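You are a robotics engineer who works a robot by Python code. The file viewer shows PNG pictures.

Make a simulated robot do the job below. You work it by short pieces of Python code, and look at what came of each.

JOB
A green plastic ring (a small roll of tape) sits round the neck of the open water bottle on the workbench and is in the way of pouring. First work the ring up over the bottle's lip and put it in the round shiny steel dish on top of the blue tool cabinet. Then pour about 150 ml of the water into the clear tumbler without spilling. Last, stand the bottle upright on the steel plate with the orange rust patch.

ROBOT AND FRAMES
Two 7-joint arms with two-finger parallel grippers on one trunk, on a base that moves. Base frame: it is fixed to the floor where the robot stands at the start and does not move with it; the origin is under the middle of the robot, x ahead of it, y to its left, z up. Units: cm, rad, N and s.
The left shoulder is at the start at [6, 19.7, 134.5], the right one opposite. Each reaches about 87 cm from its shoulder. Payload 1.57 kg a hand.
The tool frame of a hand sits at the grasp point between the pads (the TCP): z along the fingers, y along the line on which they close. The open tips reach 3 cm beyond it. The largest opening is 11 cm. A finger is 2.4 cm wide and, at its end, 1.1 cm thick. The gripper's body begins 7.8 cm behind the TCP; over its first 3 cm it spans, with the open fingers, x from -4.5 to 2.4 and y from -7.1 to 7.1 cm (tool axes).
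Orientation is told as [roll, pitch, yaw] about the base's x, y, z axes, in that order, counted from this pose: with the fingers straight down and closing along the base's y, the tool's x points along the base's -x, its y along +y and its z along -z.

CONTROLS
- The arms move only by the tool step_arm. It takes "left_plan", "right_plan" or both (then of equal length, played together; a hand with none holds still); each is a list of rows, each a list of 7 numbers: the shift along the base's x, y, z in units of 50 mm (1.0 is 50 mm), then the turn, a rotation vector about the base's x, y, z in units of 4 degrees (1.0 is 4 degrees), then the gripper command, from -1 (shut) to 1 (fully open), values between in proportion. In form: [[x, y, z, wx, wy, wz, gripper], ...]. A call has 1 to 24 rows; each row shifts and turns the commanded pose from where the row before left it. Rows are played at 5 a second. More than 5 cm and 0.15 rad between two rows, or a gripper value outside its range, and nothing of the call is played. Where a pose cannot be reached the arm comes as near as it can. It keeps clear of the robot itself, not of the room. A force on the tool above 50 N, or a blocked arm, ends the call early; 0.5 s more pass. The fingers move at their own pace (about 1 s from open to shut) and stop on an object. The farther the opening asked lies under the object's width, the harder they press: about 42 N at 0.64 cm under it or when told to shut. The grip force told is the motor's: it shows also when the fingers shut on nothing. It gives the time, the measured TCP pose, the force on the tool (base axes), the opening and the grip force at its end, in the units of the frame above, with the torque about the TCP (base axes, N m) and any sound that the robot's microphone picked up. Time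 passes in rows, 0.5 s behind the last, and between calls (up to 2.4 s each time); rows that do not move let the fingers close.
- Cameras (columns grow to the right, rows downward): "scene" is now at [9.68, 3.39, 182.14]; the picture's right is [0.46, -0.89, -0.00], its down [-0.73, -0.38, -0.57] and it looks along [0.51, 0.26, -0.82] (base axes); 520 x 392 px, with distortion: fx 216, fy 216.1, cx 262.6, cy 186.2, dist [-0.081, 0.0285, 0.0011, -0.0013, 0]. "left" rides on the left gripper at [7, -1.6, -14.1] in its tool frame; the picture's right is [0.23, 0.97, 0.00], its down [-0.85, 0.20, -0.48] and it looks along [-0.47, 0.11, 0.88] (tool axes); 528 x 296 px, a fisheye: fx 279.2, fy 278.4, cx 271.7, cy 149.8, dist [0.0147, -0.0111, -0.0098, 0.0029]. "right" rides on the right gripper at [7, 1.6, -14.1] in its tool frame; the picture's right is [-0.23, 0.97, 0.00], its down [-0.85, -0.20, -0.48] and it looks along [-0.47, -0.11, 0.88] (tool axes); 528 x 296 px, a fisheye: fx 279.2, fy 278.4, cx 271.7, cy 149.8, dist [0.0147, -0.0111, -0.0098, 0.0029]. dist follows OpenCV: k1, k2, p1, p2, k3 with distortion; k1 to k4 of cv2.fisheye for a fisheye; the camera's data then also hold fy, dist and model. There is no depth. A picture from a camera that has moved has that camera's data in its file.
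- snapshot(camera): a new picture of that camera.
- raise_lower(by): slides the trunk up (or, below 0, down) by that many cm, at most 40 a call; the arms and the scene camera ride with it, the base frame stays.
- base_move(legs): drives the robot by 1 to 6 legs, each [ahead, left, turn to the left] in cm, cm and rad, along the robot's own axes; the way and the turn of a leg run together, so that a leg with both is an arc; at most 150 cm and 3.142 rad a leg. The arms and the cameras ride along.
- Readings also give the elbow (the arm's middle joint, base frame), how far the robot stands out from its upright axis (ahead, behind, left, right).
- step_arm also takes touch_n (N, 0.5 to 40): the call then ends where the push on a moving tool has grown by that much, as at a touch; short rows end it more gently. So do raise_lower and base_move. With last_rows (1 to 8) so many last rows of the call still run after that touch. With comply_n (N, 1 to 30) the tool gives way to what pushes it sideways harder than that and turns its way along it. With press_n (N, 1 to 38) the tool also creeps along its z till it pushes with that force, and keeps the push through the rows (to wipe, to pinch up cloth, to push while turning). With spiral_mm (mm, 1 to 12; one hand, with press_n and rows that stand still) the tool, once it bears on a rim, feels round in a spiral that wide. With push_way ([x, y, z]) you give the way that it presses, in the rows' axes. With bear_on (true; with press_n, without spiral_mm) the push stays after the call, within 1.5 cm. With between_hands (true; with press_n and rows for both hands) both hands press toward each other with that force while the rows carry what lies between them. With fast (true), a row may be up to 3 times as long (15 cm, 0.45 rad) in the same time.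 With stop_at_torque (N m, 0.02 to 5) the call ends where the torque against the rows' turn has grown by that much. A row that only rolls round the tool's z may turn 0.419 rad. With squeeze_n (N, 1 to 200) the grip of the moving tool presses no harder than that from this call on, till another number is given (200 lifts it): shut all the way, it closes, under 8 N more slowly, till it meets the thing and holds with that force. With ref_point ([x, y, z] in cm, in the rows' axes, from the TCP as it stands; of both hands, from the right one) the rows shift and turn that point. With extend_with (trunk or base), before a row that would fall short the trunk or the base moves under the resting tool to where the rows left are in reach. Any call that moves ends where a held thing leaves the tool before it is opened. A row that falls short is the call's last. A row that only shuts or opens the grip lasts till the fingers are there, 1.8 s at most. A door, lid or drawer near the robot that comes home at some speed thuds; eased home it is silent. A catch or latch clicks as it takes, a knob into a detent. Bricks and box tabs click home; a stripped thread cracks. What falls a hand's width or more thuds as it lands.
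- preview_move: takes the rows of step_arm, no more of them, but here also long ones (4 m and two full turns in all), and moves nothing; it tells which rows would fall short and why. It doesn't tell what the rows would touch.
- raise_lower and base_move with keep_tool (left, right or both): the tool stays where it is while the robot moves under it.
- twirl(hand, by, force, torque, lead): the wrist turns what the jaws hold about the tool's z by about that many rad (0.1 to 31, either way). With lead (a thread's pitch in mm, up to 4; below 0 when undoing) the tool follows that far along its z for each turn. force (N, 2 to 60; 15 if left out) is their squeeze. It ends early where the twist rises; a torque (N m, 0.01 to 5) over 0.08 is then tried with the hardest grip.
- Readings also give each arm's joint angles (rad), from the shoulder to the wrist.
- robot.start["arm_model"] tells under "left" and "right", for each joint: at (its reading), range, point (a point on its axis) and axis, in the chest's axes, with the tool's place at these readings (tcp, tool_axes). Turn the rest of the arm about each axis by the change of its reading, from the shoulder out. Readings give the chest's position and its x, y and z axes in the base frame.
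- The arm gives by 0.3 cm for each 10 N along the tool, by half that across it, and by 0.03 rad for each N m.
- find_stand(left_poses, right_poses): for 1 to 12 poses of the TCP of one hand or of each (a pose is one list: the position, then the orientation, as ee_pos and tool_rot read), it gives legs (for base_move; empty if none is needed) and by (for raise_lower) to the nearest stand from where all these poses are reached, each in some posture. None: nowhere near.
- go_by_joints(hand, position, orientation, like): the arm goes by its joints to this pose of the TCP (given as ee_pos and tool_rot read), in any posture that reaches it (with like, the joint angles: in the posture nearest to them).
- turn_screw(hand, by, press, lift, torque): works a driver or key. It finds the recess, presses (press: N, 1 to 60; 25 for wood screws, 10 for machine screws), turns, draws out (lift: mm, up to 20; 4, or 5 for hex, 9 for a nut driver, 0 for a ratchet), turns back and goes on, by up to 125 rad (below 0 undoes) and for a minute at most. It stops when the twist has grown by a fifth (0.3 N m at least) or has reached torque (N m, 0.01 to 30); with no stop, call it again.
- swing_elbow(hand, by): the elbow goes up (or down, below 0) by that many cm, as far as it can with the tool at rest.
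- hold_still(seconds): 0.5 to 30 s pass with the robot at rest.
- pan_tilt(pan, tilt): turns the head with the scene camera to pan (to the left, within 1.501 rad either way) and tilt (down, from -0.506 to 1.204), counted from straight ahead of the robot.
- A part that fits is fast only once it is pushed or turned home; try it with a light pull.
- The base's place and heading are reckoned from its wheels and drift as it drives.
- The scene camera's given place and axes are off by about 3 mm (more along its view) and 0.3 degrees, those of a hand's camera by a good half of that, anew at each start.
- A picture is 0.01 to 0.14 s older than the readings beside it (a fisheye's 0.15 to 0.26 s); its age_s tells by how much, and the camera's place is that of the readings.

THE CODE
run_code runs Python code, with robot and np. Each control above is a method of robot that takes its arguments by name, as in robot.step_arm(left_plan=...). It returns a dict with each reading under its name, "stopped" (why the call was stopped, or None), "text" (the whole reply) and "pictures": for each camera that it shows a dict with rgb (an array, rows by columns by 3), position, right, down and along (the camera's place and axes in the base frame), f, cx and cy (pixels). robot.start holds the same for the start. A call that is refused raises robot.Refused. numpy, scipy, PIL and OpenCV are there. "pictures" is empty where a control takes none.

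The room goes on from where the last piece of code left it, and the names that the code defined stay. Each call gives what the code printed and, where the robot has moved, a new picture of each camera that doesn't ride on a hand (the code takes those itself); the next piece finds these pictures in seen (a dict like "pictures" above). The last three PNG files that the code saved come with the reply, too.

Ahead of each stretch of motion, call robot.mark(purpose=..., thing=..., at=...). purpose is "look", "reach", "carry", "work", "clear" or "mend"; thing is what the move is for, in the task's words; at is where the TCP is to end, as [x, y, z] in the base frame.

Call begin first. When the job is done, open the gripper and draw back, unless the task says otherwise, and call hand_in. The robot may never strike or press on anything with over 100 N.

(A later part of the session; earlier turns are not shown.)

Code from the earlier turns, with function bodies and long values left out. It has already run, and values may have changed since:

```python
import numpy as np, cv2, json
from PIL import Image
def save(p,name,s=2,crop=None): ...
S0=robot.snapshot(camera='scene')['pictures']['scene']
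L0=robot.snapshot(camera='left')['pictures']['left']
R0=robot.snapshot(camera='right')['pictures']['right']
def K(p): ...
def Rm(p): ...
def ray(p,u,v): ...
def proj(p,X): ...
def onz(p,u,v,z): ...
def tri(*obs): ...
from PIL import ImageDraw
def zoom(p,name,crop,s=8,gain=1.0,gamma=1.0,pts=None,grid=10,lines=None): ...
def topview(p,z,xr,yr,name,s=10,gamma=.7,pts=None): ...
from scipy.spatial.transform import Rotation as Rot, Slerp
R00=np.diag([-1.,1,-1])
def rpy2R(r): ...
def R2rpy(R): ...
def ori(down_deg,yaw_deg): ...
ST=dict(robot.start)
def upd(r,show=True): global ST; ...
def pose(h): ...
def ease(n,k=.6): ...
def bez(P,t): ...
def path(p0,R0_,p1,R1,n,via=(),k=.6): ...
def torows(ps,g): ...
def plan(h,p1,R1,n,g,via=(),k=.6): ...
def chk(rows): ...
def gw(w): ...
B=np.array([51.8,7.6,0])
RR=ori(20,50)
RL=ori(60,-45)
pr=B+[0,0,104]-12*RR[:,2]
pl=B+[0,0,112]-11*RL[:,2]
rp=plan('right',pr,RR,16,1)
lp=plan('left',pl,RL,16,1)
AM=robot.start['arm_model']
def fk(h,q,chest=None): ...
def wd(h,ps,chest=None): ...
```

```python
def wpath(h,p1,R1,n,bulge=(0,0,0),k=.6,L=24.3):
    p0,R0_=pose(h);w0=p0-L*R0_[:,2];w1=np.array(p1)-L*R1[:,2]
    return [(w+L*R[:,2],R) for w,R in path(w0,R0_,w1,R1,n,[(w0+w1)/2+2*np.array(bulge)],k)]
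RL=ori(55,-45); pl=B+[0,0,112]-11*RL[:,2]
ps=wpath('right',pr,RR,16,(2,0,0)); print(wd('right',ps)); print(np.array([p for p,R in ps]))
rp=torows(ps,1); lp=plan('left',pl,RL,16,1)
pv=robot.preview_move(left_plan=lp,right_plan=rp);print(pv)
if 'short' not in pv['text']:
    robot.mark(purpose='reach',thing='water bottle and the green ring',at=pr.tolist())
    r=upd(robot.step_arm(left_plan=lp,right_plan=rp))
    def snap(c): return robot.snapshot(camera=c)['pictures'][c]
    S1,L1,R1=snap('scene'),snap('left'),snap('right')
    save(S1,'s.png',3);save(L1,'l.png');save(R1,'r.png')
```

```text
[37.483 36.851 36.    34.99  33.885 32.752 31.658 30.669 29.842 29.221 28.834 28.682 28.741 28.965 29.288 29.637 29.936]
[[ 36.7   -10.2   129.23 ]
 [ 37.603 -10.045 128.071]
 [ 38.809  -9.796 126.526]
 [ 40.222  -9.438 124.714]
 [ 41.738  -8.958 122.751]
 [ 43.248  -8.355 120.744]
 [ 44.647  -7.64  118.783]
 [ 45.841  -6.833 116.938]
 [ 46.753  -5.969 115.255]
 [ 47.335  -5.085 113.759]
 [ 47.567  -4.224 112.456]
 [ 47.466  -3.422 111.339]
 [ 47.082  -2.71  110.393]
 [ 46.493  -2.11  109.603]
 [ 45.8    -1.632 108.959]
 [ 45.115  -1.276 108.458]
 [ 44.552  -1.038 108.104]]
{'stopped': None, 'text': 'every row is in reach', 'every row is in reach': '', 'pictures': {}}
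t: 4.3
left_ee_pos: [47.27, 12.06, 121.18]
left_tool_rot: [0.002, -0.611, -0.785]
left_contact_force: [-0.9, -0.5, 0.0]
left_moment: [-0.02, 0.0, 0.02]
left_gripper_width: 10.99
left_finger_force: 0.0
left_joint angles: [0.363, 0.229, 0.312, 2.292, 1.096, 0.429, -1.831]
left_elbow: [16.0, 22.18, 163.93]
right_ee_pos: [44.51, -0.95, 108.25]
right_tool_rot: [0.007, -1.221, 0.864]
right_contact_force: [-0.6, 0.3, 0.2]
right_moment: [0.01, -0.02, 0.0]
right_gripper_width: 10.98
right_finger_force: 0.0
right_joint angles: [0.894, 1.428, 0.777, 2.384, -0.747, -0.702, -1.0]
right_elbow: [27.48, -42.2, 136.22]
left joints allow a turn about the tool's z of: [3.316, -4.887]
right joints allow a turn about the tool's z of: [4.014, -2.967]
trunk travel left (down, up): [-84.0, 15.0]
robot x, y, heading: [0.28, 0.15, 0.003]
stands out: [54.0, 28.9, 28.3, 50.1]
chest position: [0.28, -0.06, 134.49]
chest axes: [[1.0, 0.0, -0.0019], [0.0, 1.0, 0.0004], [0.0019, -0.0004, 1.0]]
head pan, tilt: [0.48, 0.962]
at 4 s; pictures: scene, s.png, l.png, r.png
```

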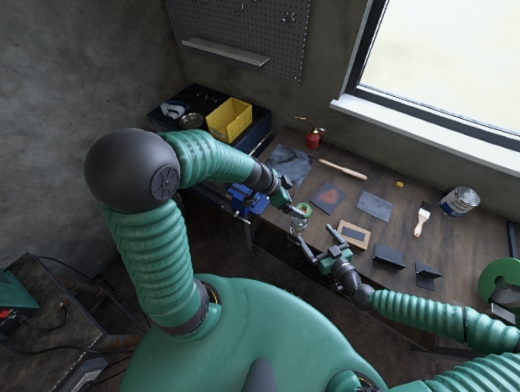

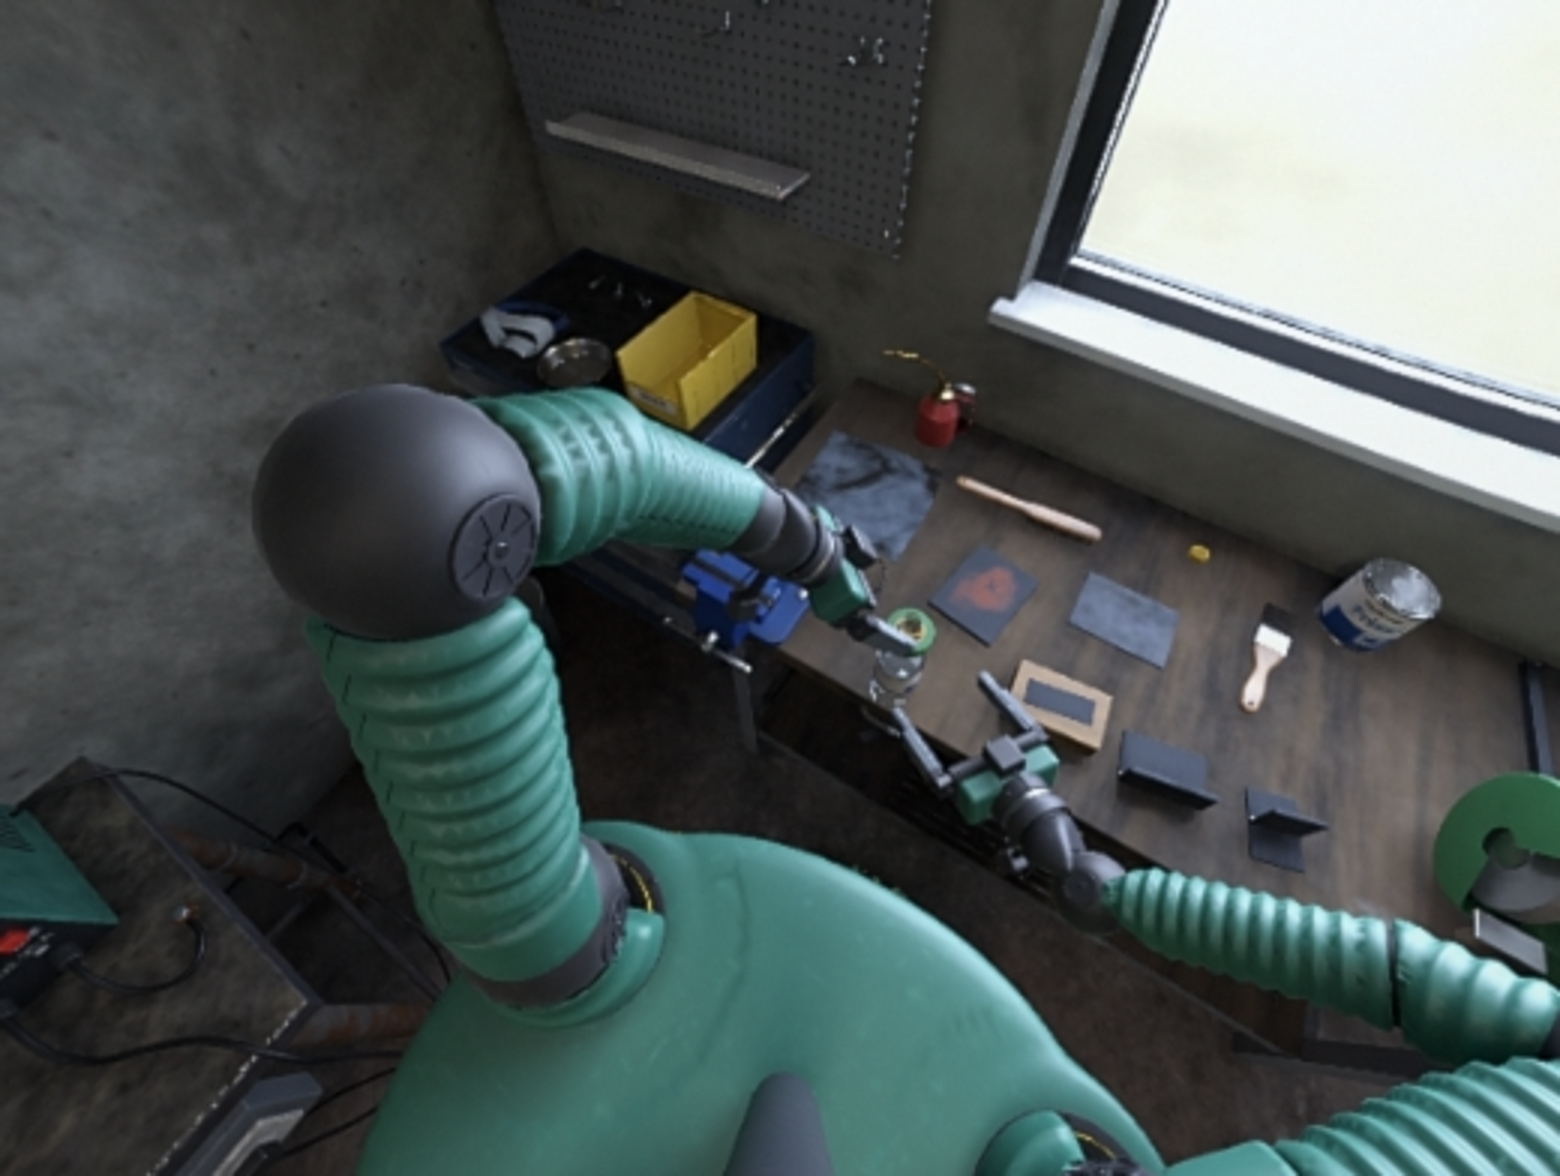

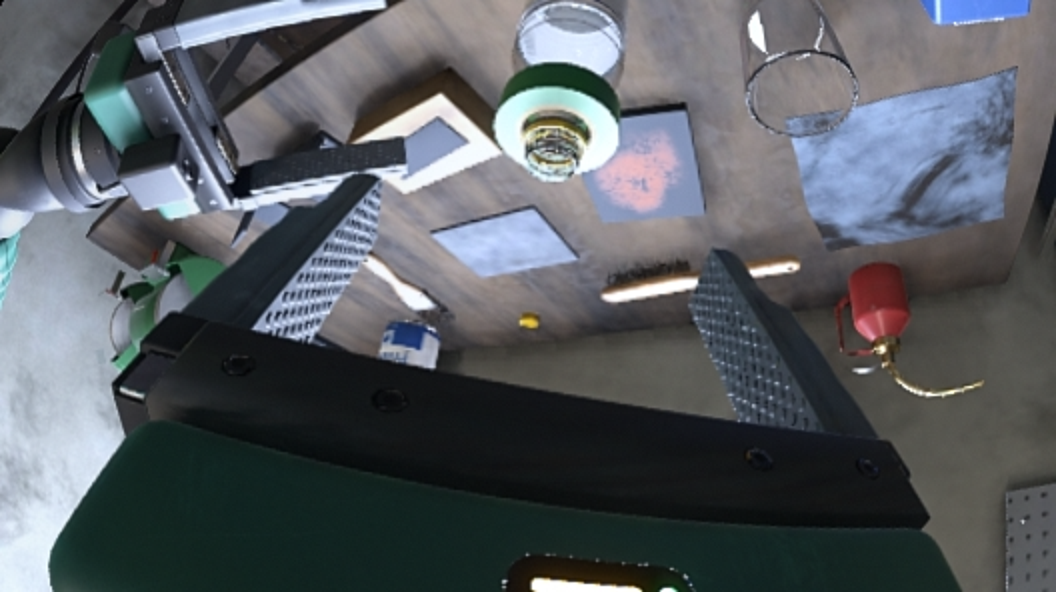

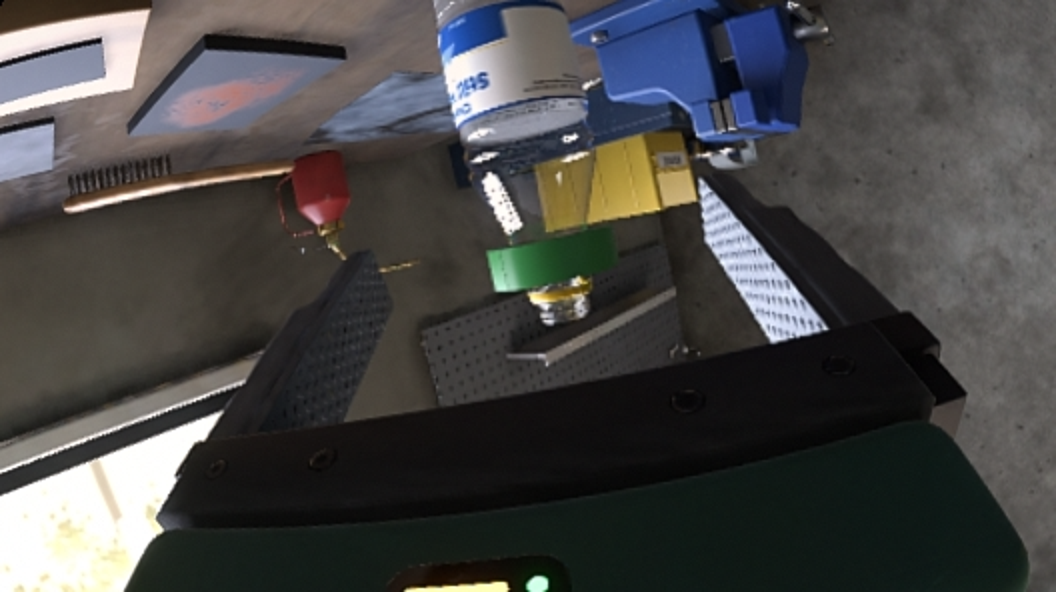

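```python
def sideview(p,c,zr,w,name,s=40,gamma=.7,pts=None,ret=False):
    c=np.array([c[0],c[1],0.]);d=c-p['position'];d[2]=0;d/=np.linalg.norm(d);e=np.array([d[1],-d[0],0])
    zs=np.arange(zr[1],zr[0],-1/s);us=np.arange(-w,w,1/s);Z,U=np.meshgrid(zs,us,indexing='ij')
    P=c+U[...,None]*e+Z[...,None]*np.array([0,0,1.])
    uv=proj(p,P.reshape(-1,3)).reshape(*Z.shape,2).astype(np.float32)
    im=cv2.remap(np.asarray(p['rgb']).astype(np.uint8),uv[...,0],uv[...,1],cv2.INTER_CUBIC)
    I=Image.fromarray((255*(im/255)**gamma).astype(np.uint8));D=ImageDraw.Draw(I)
    for z in range(int(zr[0])+1,int(zr[1])+1):
        v=(zr[1]-z)*s;D.line([0,v,10,v],fill='yellow');D.text((12,v-5),str(z),fill='yellow');D.line([w*s-2,v,w*s+2,v],fill='red')
    for u in range(-int(w),int(w)+1):
        X=(u+w)*s;D.line([X,0,X,10],fill='yellow');D.text((X+2,10),str(u),fill='yellow')
    if pts is not None:
        for X in pts:
            o=p['position'];t=((c-o)@d)/((X-o)@d);Q=o+t*(X-o);a=((Q-c)@e+w)*s;b=(zr[1]-Q[2])*s;D.ellipse([a-1,b-1,a+1,b+1],fill='red')
    if ret: return I
    I.save(name)
print(tri((R1,283.5,160.5),(L1,276,79.5)))
sideview(R1,B,(93,116),6,'a.png',45)
zoom(L1,'b.png',(235,0,325,100),10)
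zoom(S1,'c.png',(140,75,280,165),8,gamma=.6)
```

```text
(array([ 52.03,   7.71, 111.36]), [0.37, 0.37])
at 4 s; pictures: a.png, b.png, c.png
```

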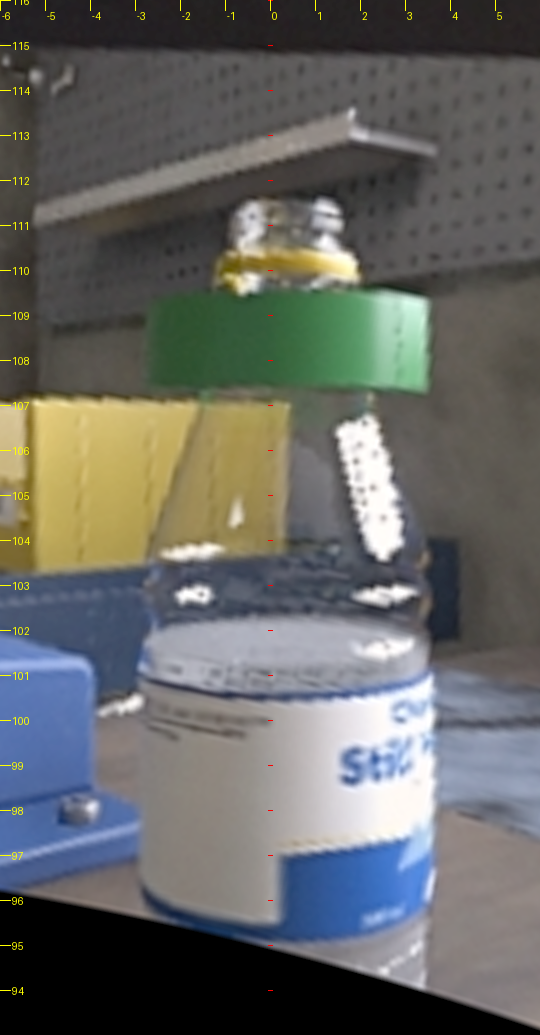

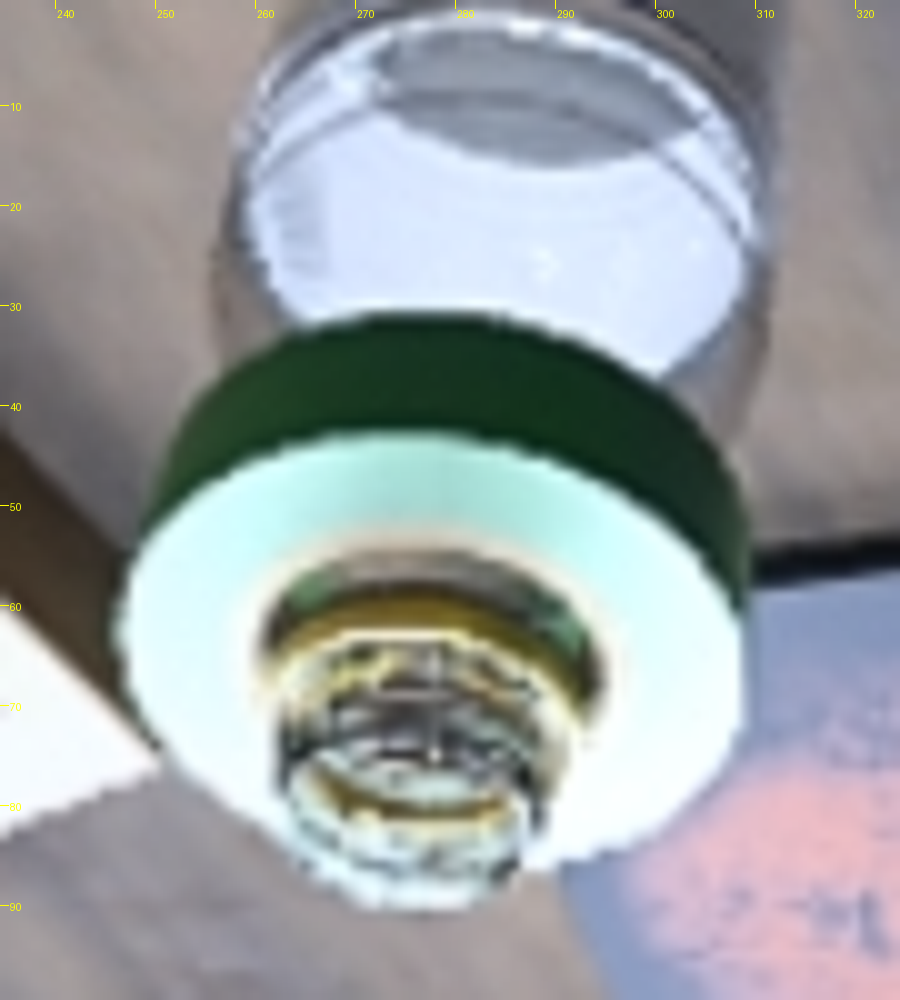

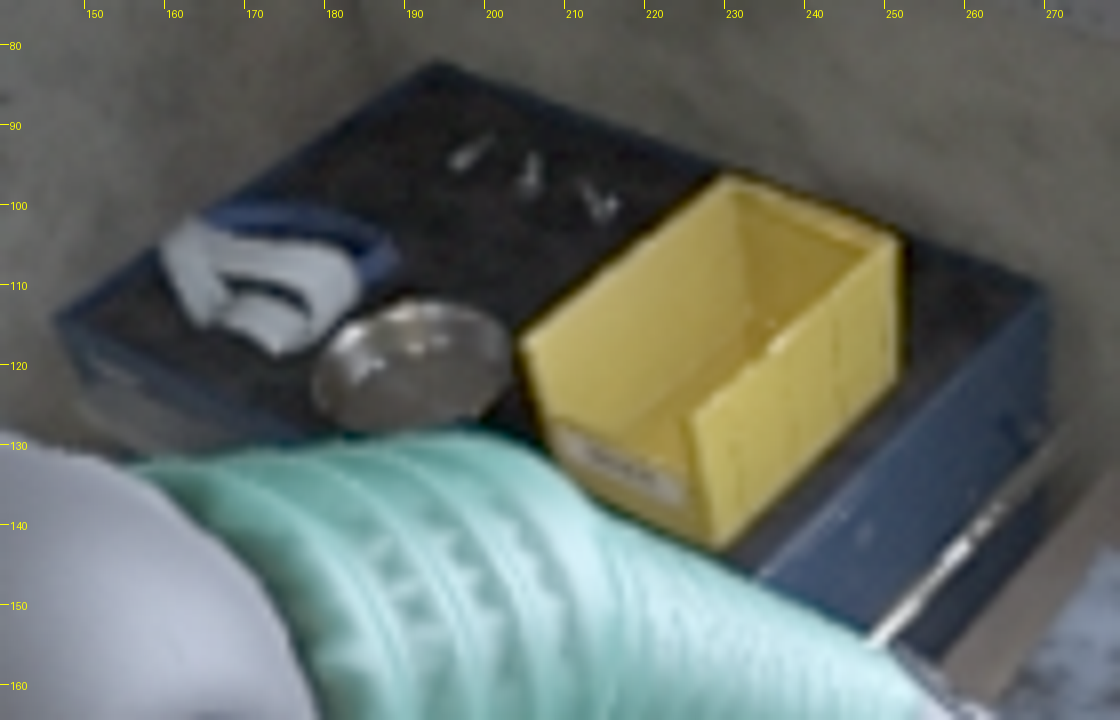

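```python
from scipy.optimize import least_squares
def circ(c,r,n=360):
    a=np.linspace(0,2*np.pi,n,endpoint=False);return np.array(c,float)+r*np.stack([np.cos(a),np.sin(a),0*a],1)
def cdist(p,c,r,uv):
    q=proj(p,circ(c,r,720));out=[]
    for x in np.array(uv,float):
        i=np.argmin(((q-x)**2).sum(1));t=q[(i+1)%720]-q[i-1];t/=np.linalg.norm(t);d=x-q[i];out.append(d[0]*t[1]-d[1]*t[0])
    return out
def Z(crop,s,pts): return [(crop[0]+u/s-.5,crop[1]+v/s-.5) for u,v in pts]
def sv2uv(p,c,zr,w,s,pts):
    c=np.array([c[0],c[1],0.]);d=c-p['position'];d[2]=0;d/=np.linalg.norm(d);e=np.array([d[1],-d[0],0])
    return proj(p,[c+(u/s-w)*e+[0,0,zr[1]-v/s] for u,v in pts])
def linedist(p,uv,c):
    o,d=ray(p,*uv);d=d[:2]/np.linalg.norm(d[:2]);v=np.array(c[:2])-o[:2];return abs(v[0]*d[1]-v[1]*d[0])
top=Z((235,0),10,[(113,630),(150,540),(250,465),(400,430),(550,462),(680,545),(745,680),(700,795),(600,860),(165,760),(250,830)])
bot=Z((235,0),10,[(200,400),(300,330),(420,310),(550,335),(680,420)])
rs=sv2uv(R1,B,(93,116),6,45,[(146,345),(431,345),(288,290),(288,387)])
def res(x):
    cx,cy,zt,zb,r=x
    return cdist(L1,[cx,cy,zt],r,top)+cdist(L1,[cx,cy,zb],r,bot)+[20*(linedist(R1,rs[i],x)-r) for i in (0,1)]+[2*v for v in cdist(R1,[cx,cy,zt],r,rs[2:3])]
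o=least_squares(res,[52,7.5,109.2,107.3,3.1],diff_step=1e-4);print(o.x,np.abs(o.fun).max());ringfit=o.x
def fitc(obs,x0):
    o=least_squares(lambda x:sum([cdist(p,x[:3],x[3],uv) for p,uv in obs],[]),x0,diff_step=1e-4);return o.x,np.abs(o.fun).max().round(2)
dS=Z((140,75),8,[(312,385),(340,332),(425,298),(490,312),(517,355),(490,405),(345,424)])
dL=Z((420,200),9,[(330,388),(410,352),(480,341),(527,385),(515,445),(450,530),(380,597)])
print('dish',fitc([(S1,dS),(L0,dL)],[84,90,100,7]))
for z in (97,99,101): print(z,[onz(S1,*u,z)[:2] for u in dS])
zoom(L1,'a.png',(355,0,445,80),11)
zoom(L0,'b.png',(195,115,260,182),14)
```

```text
[ 52.206   7.52  109.129 107.102   3.2  ] 2.1415865081915455
dish (array([84.485, 91.394, 98.634,  8.156]), np.float64(1.07))
97 [array([80.936, 98.948]), array([ 87.064, 101.321]), array([93.605, 97.93 ]), array([94.46, 91.99]), array([90.992, 86.703]), array([85.181, 84.912]), array([78.475, 93.554])]
99 [array([79.264, 96.701]), array([85.248, 99.018]), array([91.636, 95.706]), array([92.471, 89.906]), array([89.084, 84.743]), array([83.409, 82.994]), array([76.861, 91.434])]
101 [array([77.592, 94.453]), array([83.432, 96.715]), array([89.667, 93.483]), array([90.481, 87.822]), array([87.176, 82.783]), array([81.638, 81.076]), array([75.247, 89.313])]
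at 4 s; pictures: a.png, b.png
```

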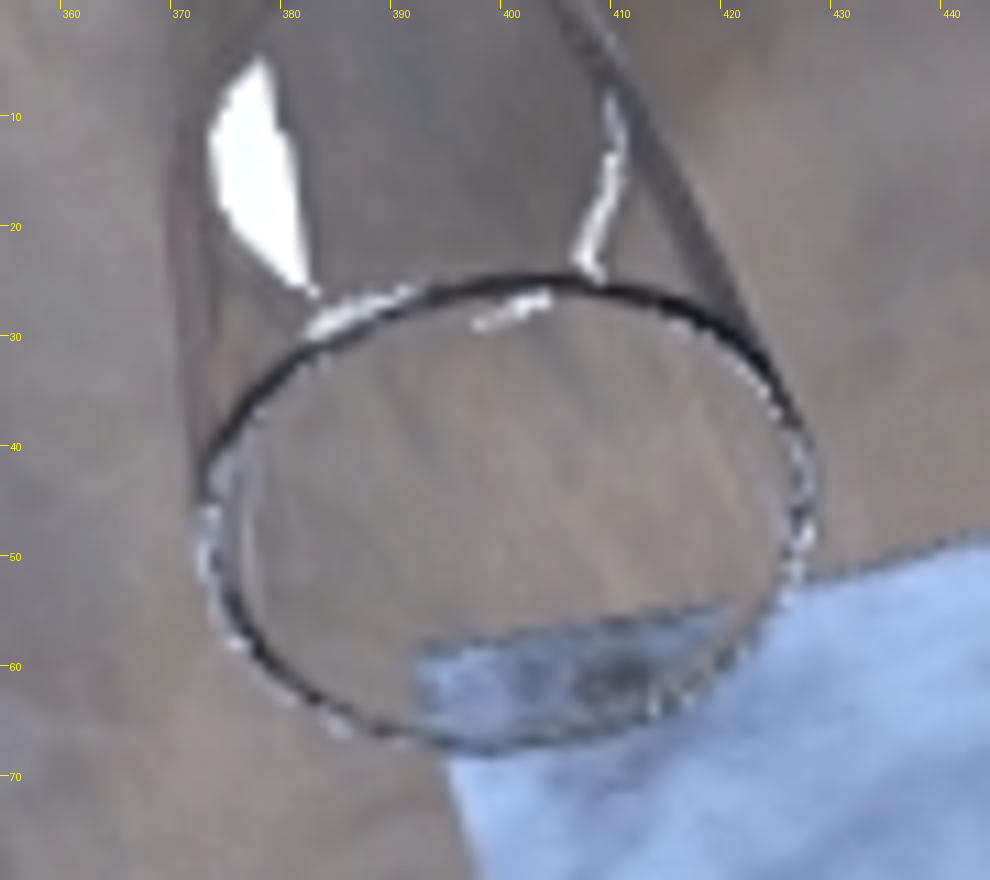

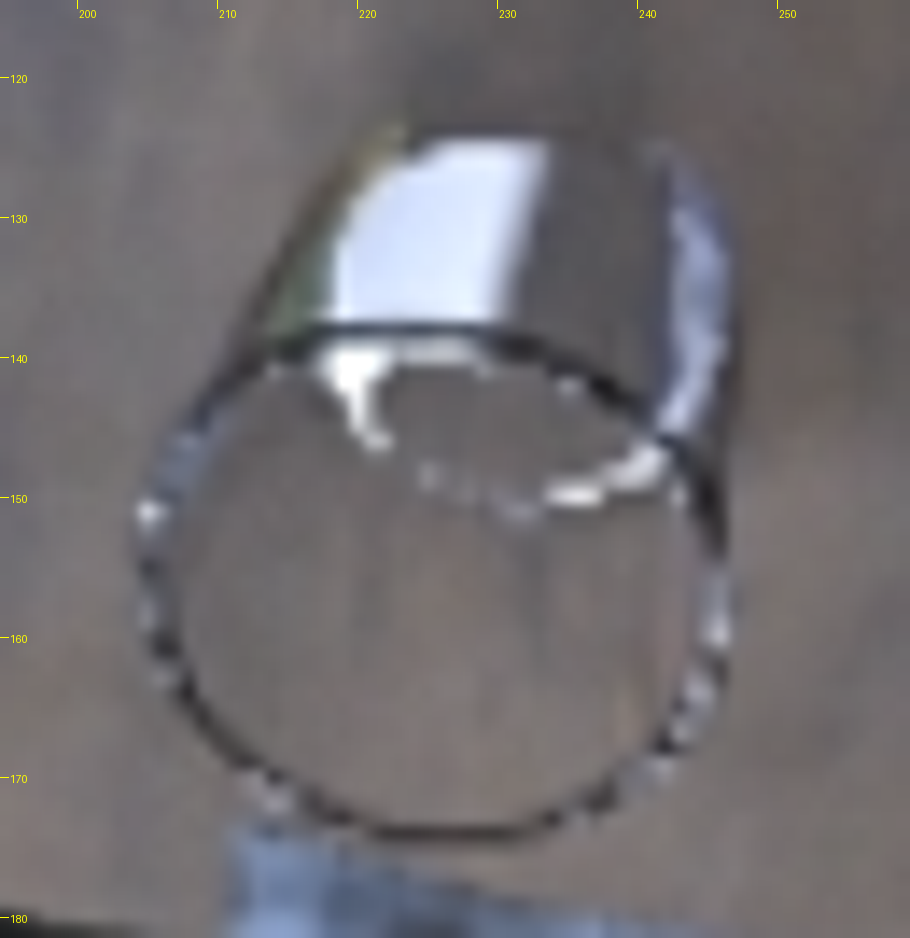

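```python
t1=Z((355,0),11,[(208,540),(250,405),(380,308),(550,283),(720,325),(805,480),(780,610),(660,708),(490,745),(315,700),(238,625)])
t0=Z((195,115),14,[(148,560),(200,415),(300,340),(400,328),(530,345),(680,450),(716,620),(660,750),(550,817),(440,833),(310,805),(185,690)])
tS=Z((265,170),12,[(170,265),(215,328),(280,336),(350,295),(365,255),(350,215),(300,172)])
print('tumbler',fitc([(L1,t1),(L0,t0)],[63,19,100,3.7]),fitc([(L1,t1),(L0,t0),(S0,tS)],[63,19,100,3.7]))
print(o.fun)
zoom(R1,'a.png',(50,5,190,80),8); zoom(L1,'b.png',(280,40,370,120),10)
B=np.array([52.15,7.5,0])
gr=B+[0,0,99.5]+0.5*RR[:,2]
print(robot.preview_move(right_plan=plan('right',gr,RR,8,1),left_plan=plan('left',B+[0,0,108.3]-1.3*RL[:,2],RL,8,1))['text'])
for dn in (55,45,35):
    print(dn,robot.find_stand(left_poses=[[83,90,101,*R2rpy(ori(dn,25))],[80,89,107,*R2rpy(ori(dn,25))]])['text'])
```

```text
tumbler (array([64.197, 18.821, 98.345,  3.994]), np.float64(1.42)) (array([64.064, 18.845, 98.522,  3.968]), np.float64(1.45))
[ 0.309  0.061 -0.675 -1.821 -1.482 -1.09  -0.284  0.62   0.735  0.751  0.529  0.617 -0.269 -0.454 -0.114  0.617 -1.816  0.668  2.142]
every row is in reach
55 legs: [[22.5, 37.5, 0.0]]
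by: -10.0
45 legs: [[22.5, 37.5, 0.0]]
by: 0.0
35 legs: [[22.5, 30.0, 0.0]]
by: -10.0
at 4 s; pictures: scene, a.png, b.png
```

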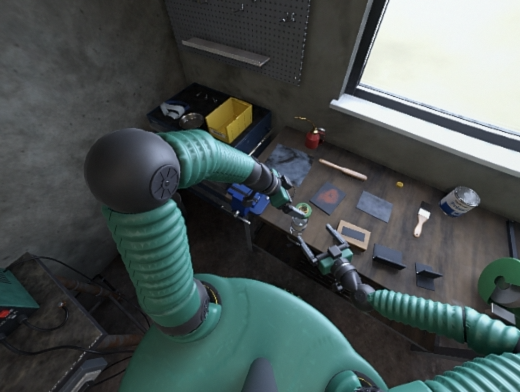

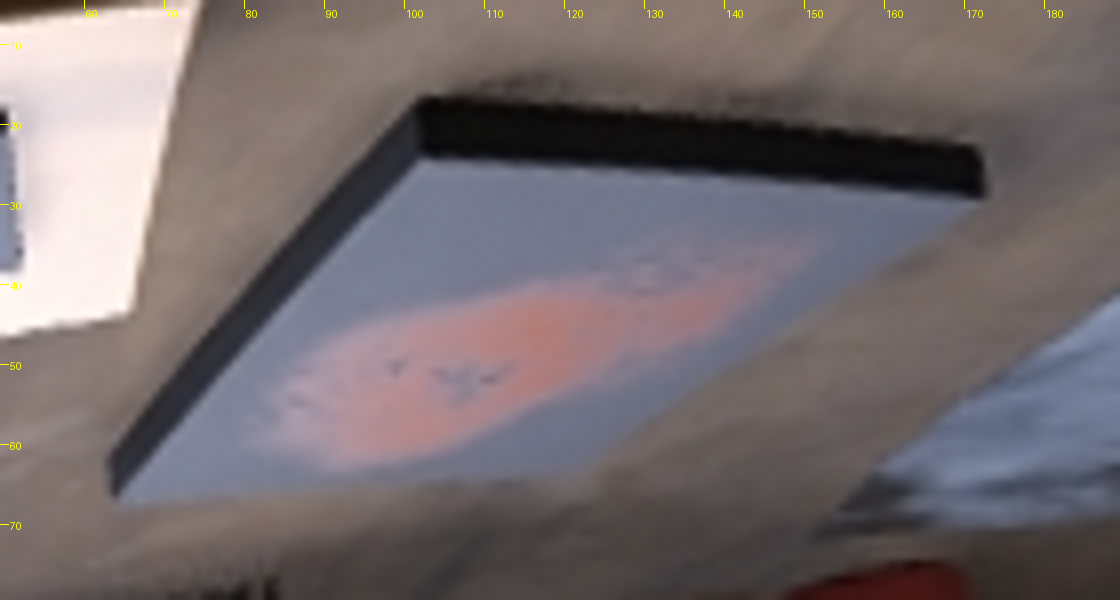

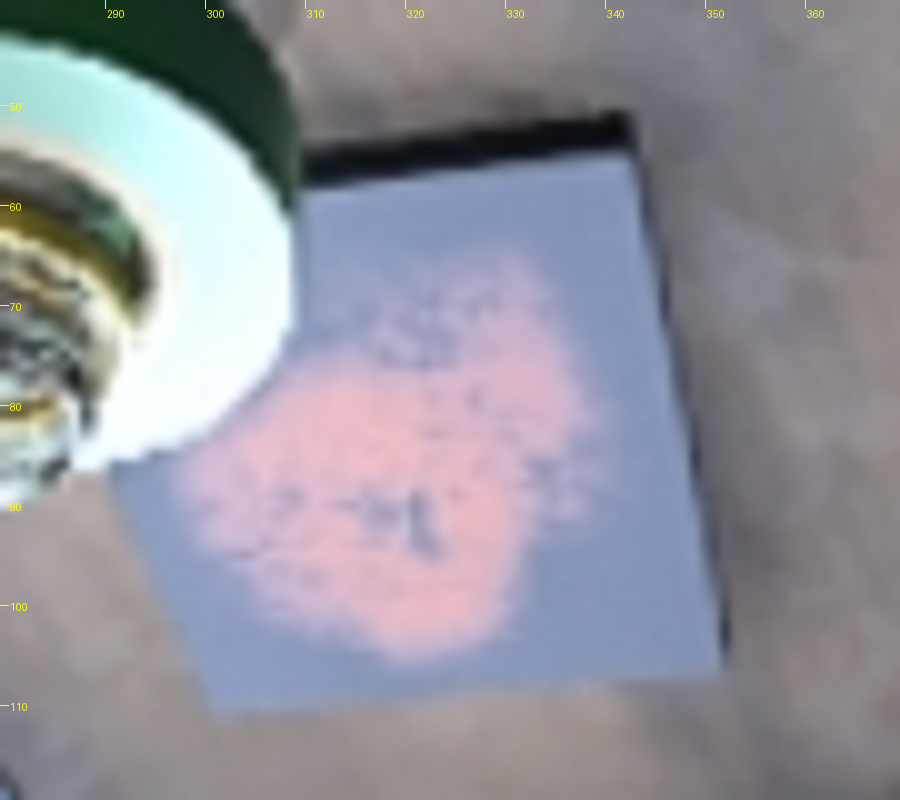

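```python
L1b,R1b=snap('left'),snap('right')
for a,b in ((L1,L1b),(R1,R1b)):
    print(a['position']-b['position'],a['along']-b['along'],a['age_s'],b['age_s'])
    g=lambda p:np.asarray(p['rgb']).astype(np.float32).mean(2)[:120,200:340]
    print(cv2.phaseCorrelate(g(a),g(b)))
cR=Z((50,5),8,[(987,199),(421,157),(113,503),(978,146),(417,97)]); cL=Z((280,40),10,[(628,151),(724,670),(213,713),(630,111)])
cS=Z((265,170),12,[(540,365),(785,538),(980,288),(757,132)])
print('FL',tri((R1,*cR[0]),(L1,*cL[0]),(S0,*cS[0]),(L0,180.3,148.3)))
print('FLbot',tri((R1,*cR[3]),(L1,*cL[3])))
print('FR',tri((R1,*cR[1]),(S0,*cS[1]),(R0,328,171.5)))
print('BR',tri((R1,*cR[2]),(S0,*cS[2]),(L1,*cL[2])))
print('BL',tri((S0,*cS[3]),(L1,*cL[1])))
```

```text
[0. 0. 0.] [0. 0. 0.] 0.225 0.225
((-0.005850974306611079, 0.0032475801282743078), 0.9905823220257406)
[0. 0. 0.] [0. 0. 0.] 0.23 0.23
((0.011278338069601546, -0.012150372767521844), 0.9976900039999573)
FL (array([69.02,  8.03, 91.06]), [0.15, 0.22, 0.33, 0.15])
FLbot (array([69.02,  7.99, 89.88]), [0.16, 0.16])
FR (array([66.1 , -3.6 , 90.95]), [0.12, 0.39, 0.42])
BR (array([81.41, -7.44, 91.01]), [0.22, 0.32, 0.19])
BL (array([85.48,  3.75, 90.13]), [0.27, 0.27])
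at 4 s; pictures: none, as the robot has not moved
```

```python
RL=ori(45,-45)
gl=B+[0,0,108.5]-1.5*RL[:,2]; gr=B+[0,0,99]
n=9
rp=plan('right',gr,RR,n,np.linspace(1,gw(9.5),n),via=[gr-6*RR[:,2]+[0,0,1]])
lp=plan('left',gl,RL,n,np.linspace(1,gw(8.5),n))
rp+=[[0]*6+[-1]]; lp+=[[0]*6+[gw(8.5)]]
print(chk(rp),chk(lp))
pv=robot.preview_move(left_plan=lp,right_plan=rp);print(pv['text'])
if 'short' not in pv['text']:
    robot.mark(purpose='reach',thing='water bottle and the green ring',at=gr.tolist())
    r=upd(robot.step_arm(left_plan=lp,right_plan=rp,squeeze_n=20))
    S2,L2,R2=snap('scene'),snap('left'),snap('right')
    save(L2,'l.png');save(R2,'r.png')
```

```text
(10, np.float64(2.13), np.float64(0.0)) (10, np.float64(1.86), np.float64(0.025))
every row is in reach
t: 9.4
left_ee_pos: [51.27, 8.35, 109.71]
left_tool_rot: [0.0, -0.785, -0.781]
left_contact_force: [0.5, -0.3, 0.1]
left_moment: [0.04, -0.01, 0.03]
left_gripper_width: 8.48
left_finger_force: 0.0
left_joint angles: [0.169, 0.689, 0.162, 2.232, 2.164, 0.565, -2.964]
left_elbow: [28.34, 23.1, 156.27]
right_ee_pos: [52.09, 7.55, 99.01]
right_tool_rot: [0.001, -1.221, 0.875]
right_contact_force: [-0.3, -0.4, -0.4]
right_moment: [0.02, 0.03, 0.05]
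right_gripper_width: 6.13
right_finger_force: 20.0
right_joint angles: [0.559, 1.724, 0.812, 1.871, -0.759, -0.641, -0.941]
right_elbow: [33.12, -33.45, 127.37]
left joints allow a turn about the tool's z of: [0.349, -6.283]
right joints allow a turn about the tool's z of: [2.269, -2.967]
trunk travel left (down, up): [-84.0, 15.0]
robot x, y, heading: [0.28, 0.15, 0.003]
stands out: [57.4, 28.9, 28.1, 41.1]
chest position: [0.37, 0.03, 134.45]
chest axes: [[1.0, 0.0, -0.0026], [0.0, 1.0, -0.0001], [0.0026, 0.0001, 1.0]]
head pan, tilt: [0.48, 0.962]
at 9 s; pictures: scene, l.png, r.png
```

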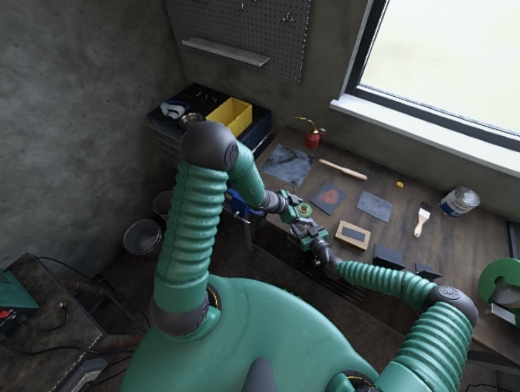

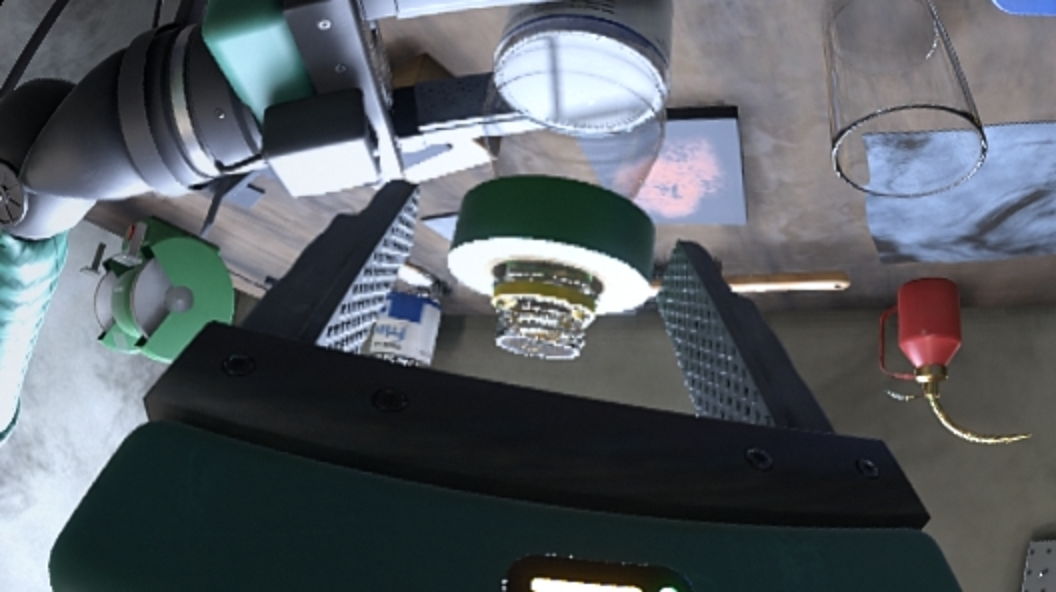

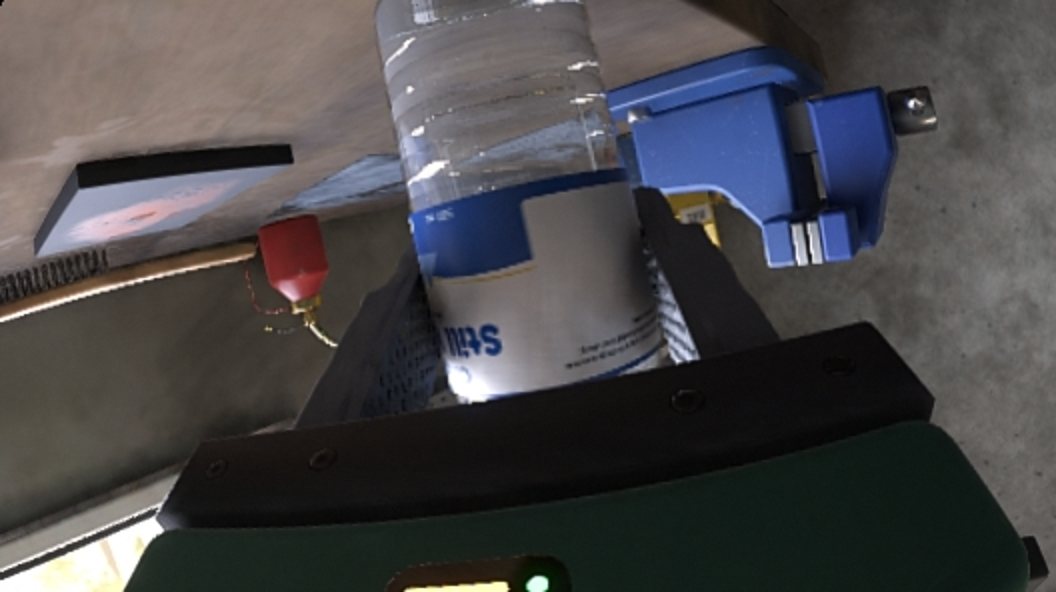

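```python
p,R=pose('left')
tips=[p+R@np.array([x,y,3]) for x in (-1.2,0,1.2) for y in (-4.24,4.24)]
pts=np.vstack([circ([52.2,7.5,109.15],3.17,60),circ([52.2,7.5,107.2],3.17,60),circ([52.2,7.5,111.4],1.25,30),tips])
zoom(L2,'a.png',(180,75,360,195),7,gamma=.7,pts=pts)
zoom(L2,'b.png',(400,0,510,110),9,gamma=.9,pts=circ([64.1,18.83,98.5],3.97,60))
```

```text
at 9 s; pictures: a.png, b.png
```

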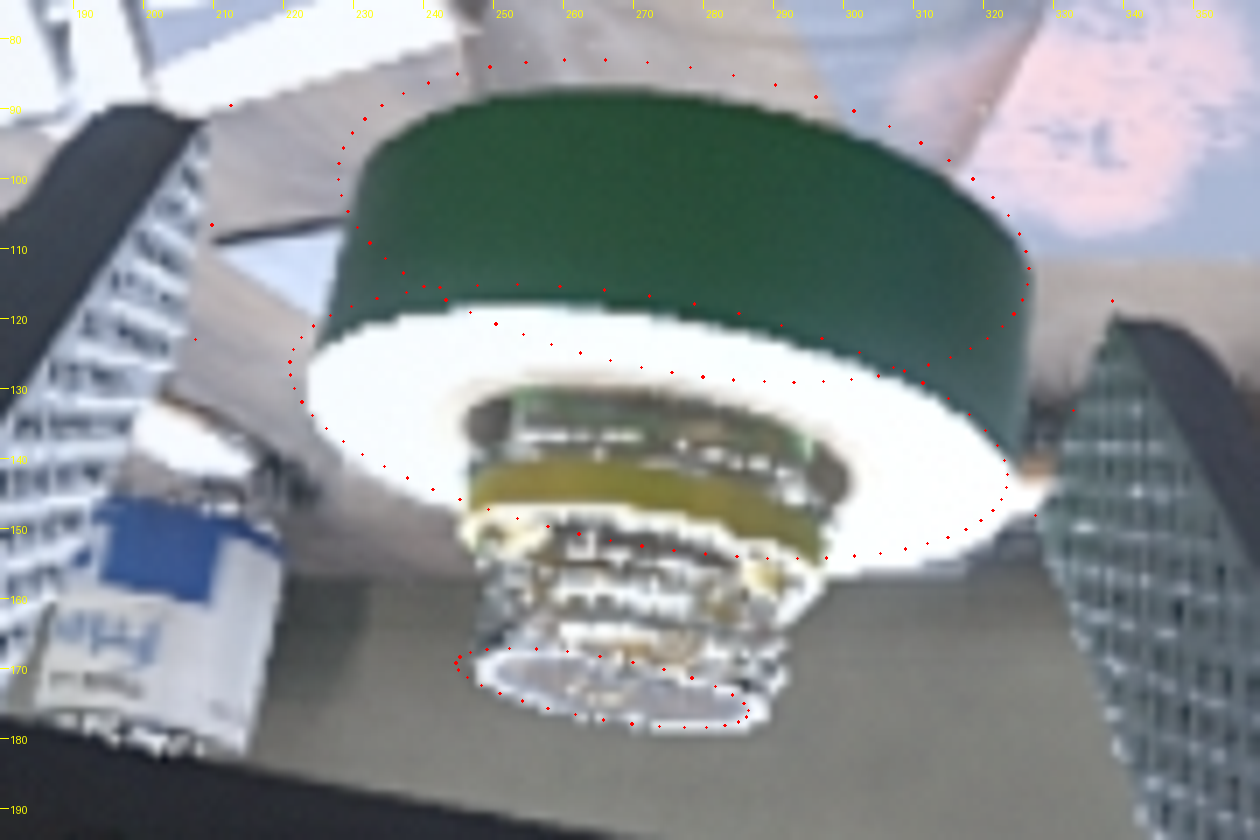

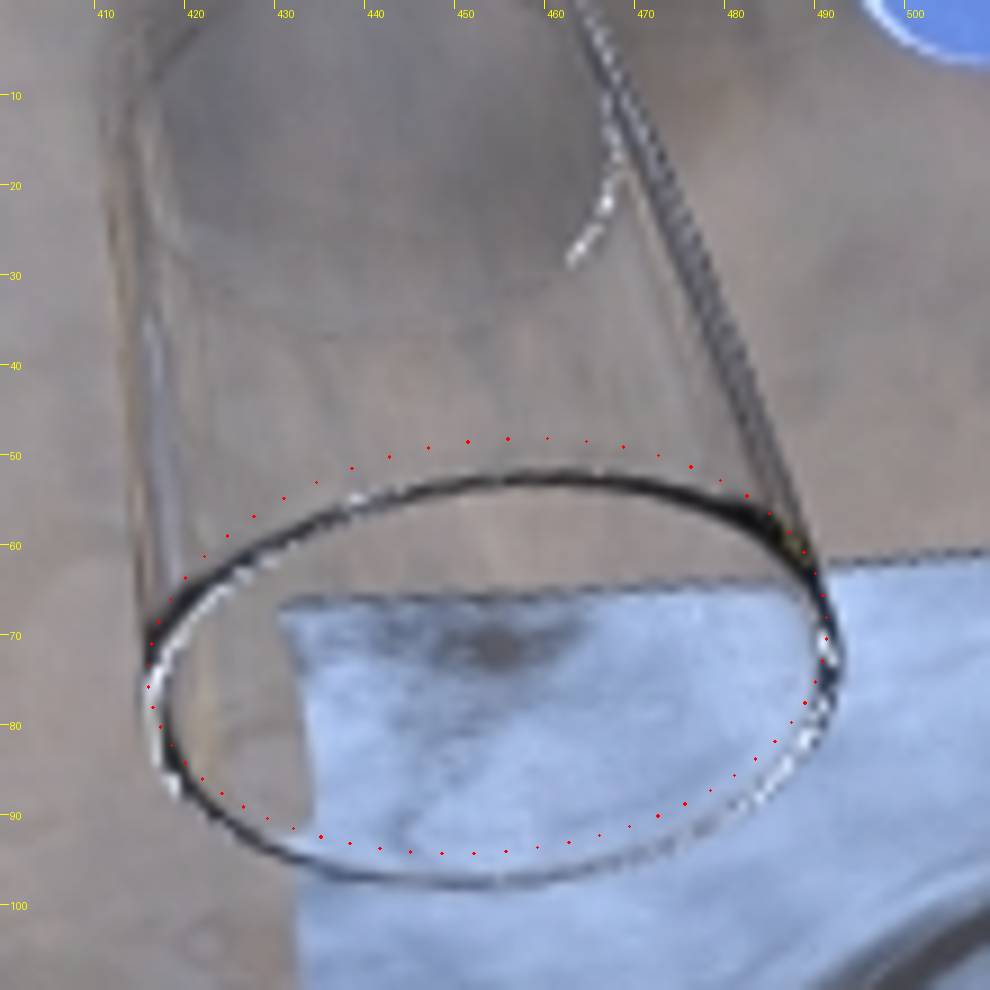

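```python
t2=Z((400,0),9,[(153,700),(200,598),(340,512),(540,478),(740,517),(830,660),(790,770),(650,856),(480,884),(300,862),(200,808)])
print('tumbler',fitc([(L1,t1),(L0,t0),(S0,tS),(L2,t2)],[63,19,100,3.7]),fitc([(L0,t0),(L2,t2)],[63,19,100,3.7]))
d=(0.15*R[:,1]+[0,0,-0.1])/5
robot.mark(purpose='reach',thing='green ring',at=(p+5*d).tolist())
r=upd(robot.step_arm(left_plan=[[*d,0,0,0,gw(7.5)],[0]*6+[-1],[0]*6+[-1],[0]*6+[-1]],squeeze_n=20))
L3=snap('left');save(L3,'l.png')
```

```text
tumbler (array([63.514, 18.843, 99.296,  3.883]), np.float64(1.99)) (array([63.648, 18.775, 99.25 ,  3.893]), np.float64(0.8))
t: 11.5
left_ee_pos: [51.39, 8.43, 109.58]
left_tool_rot: [-0.003, -0.789, -0.789]
left_contact_force: [1.9, 1.8, 2.1]
left_mean force: [1.76, 2.08, 1.18]
left_moment: [0.03, -0.03, -0.02]
left_gripper_width: 6.02
left_finger_force: 20.4
left_joint angles: [0.147, 0.693, 0.131, 2.222, 2.129, 0.585, -2.929]
left_elbow: [28.55, 22.13, 156.11]
right_ee_pos: [52.06, 7.5, 99.02]
right_tool_rot: [-0.002, -1.226, 0.88]
right_contact_force: [-2.1, -1.6, 0.4]
right_mean force: [-1.71, -1.27, 0.2]
right_moment: [0.15, -0.08, 0.06]
right_gripper_width: 6.13
right_finger_force: 19.2
right_joint angles: [0.562, 1.726, 0.812, 1.873, -0.768, -0.642, -0.939]
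right_elbow: [32.9, -33.74, 127.32]
left joints allow a turn about the tool's z of: [0.349, -6.283]
trunk travel left (down, up): [-84.0, 15.0]
robot x, y, heading: [0.28, 0.15, 0.003]
stands out: [57.4, 28.9, 27.6, 41.2]
chest position: [0.39, 0.05, 134.46]
chest axes: [[1.0, 0.0, -0.0026], [0.0, 1.0, -0.0001], [0.0026, 0.0001, 1.0]]
head pan, tilt: [0.48, 0.962]
at 12 s; pictures: scene, l.png
```

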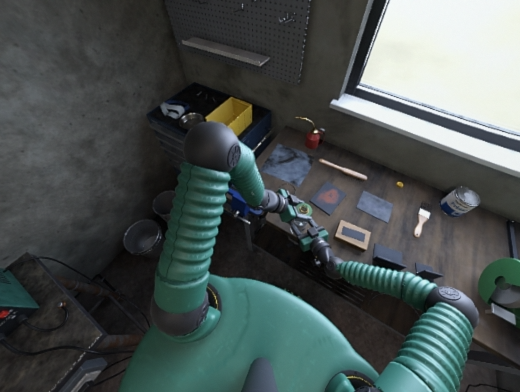

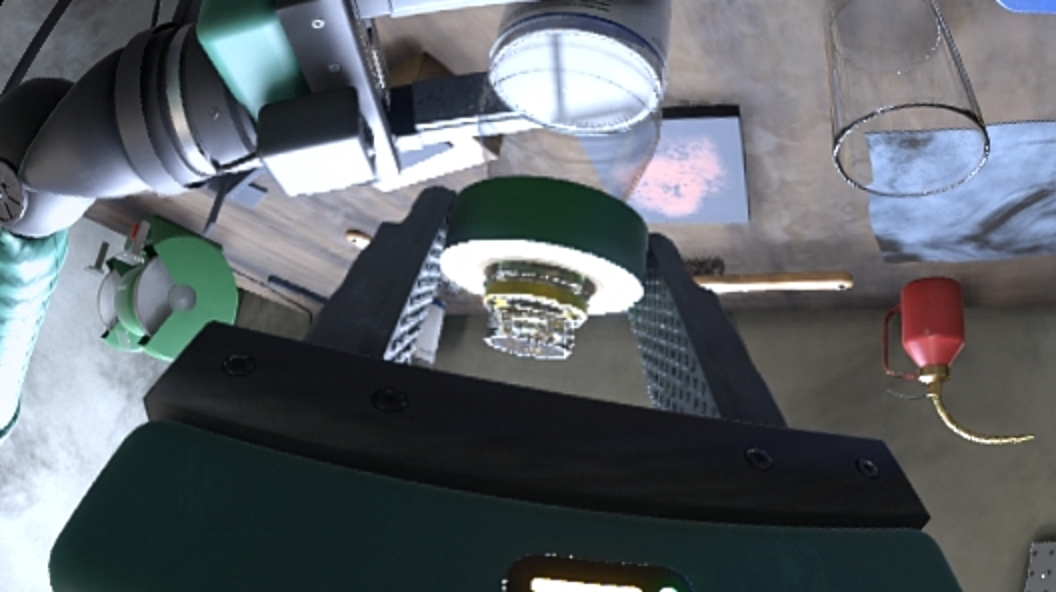

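```python
p,R=pose('left')
rows=[[0.1/5,0.1/5,0.1/5,0,0,0,-1]]+[[0,0,0.4/5,0,0,0,-1]]*8+[[0,0,0.5/5,0,0,0,-1]]*5
print(robot.preview_move(left_plan=rows)['text'])
robot.mark(purpose='work',thing='green ring, up over the lip of the bottle',at=(p+[.1,.1,5.8]).tolist())
r=upd(robot.step_arm(left_plan=rows,touch_n=8))
L4=snap('left');save(L4,'l.png')
```

```text
every row is in reach
t: 14.8
left_ee_pos: [51.65, 8.33, 115.36]
left_tool_rot: [-0.009, -0.787, -0.783]
left_contact_force: [1.5, -0.9, -0.4]
left_moment: [0.0, 0.02, -0.03]
left_gripper_width: 6.02
left_finger_force: 20.1
left_joint angles: [0.126, 0.508, 0.106, 2.244, 1.902, 0.538, -2.632]
left_elbow: [24.24, 21.58, 159.9]
right_ee_pos: [52.12, 7.55, 99.01]
right_tool_rot: [-0.002, -1.22, 0.877]
right_contact_force: [-0.2, -0.1, 0.9]
right_moment: [-0.04, 0.04, -0.02]
right_gripper_width: 6.13
right_finger_force: 19.2
right_joint angles: [0.557, 1.719, 0.812, 1.873, -0.754, -0.642, -0.942]
right_elbow: [33.3, -33.57, 127.64]
left joints allow a turn about the tool's z of: [0.349, -6.283]
trunk travel left (down, up): [-84.0, 15.0]
robot x, y, heading: [0.28, 0.15, 0.003]
stands out: [57.5, 28.9, 27.2, 41.1]
chest position: [0.4, 0.04, 134.43]
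chest axes: [[1.0, 0.0, -0.0027], [0.0, 1.0, 0.0], [0.0027, 0.0, 1.0]]
head pan, tilt: [0.48, 0.962]
at 15 s; pictures: scene, l.png
```

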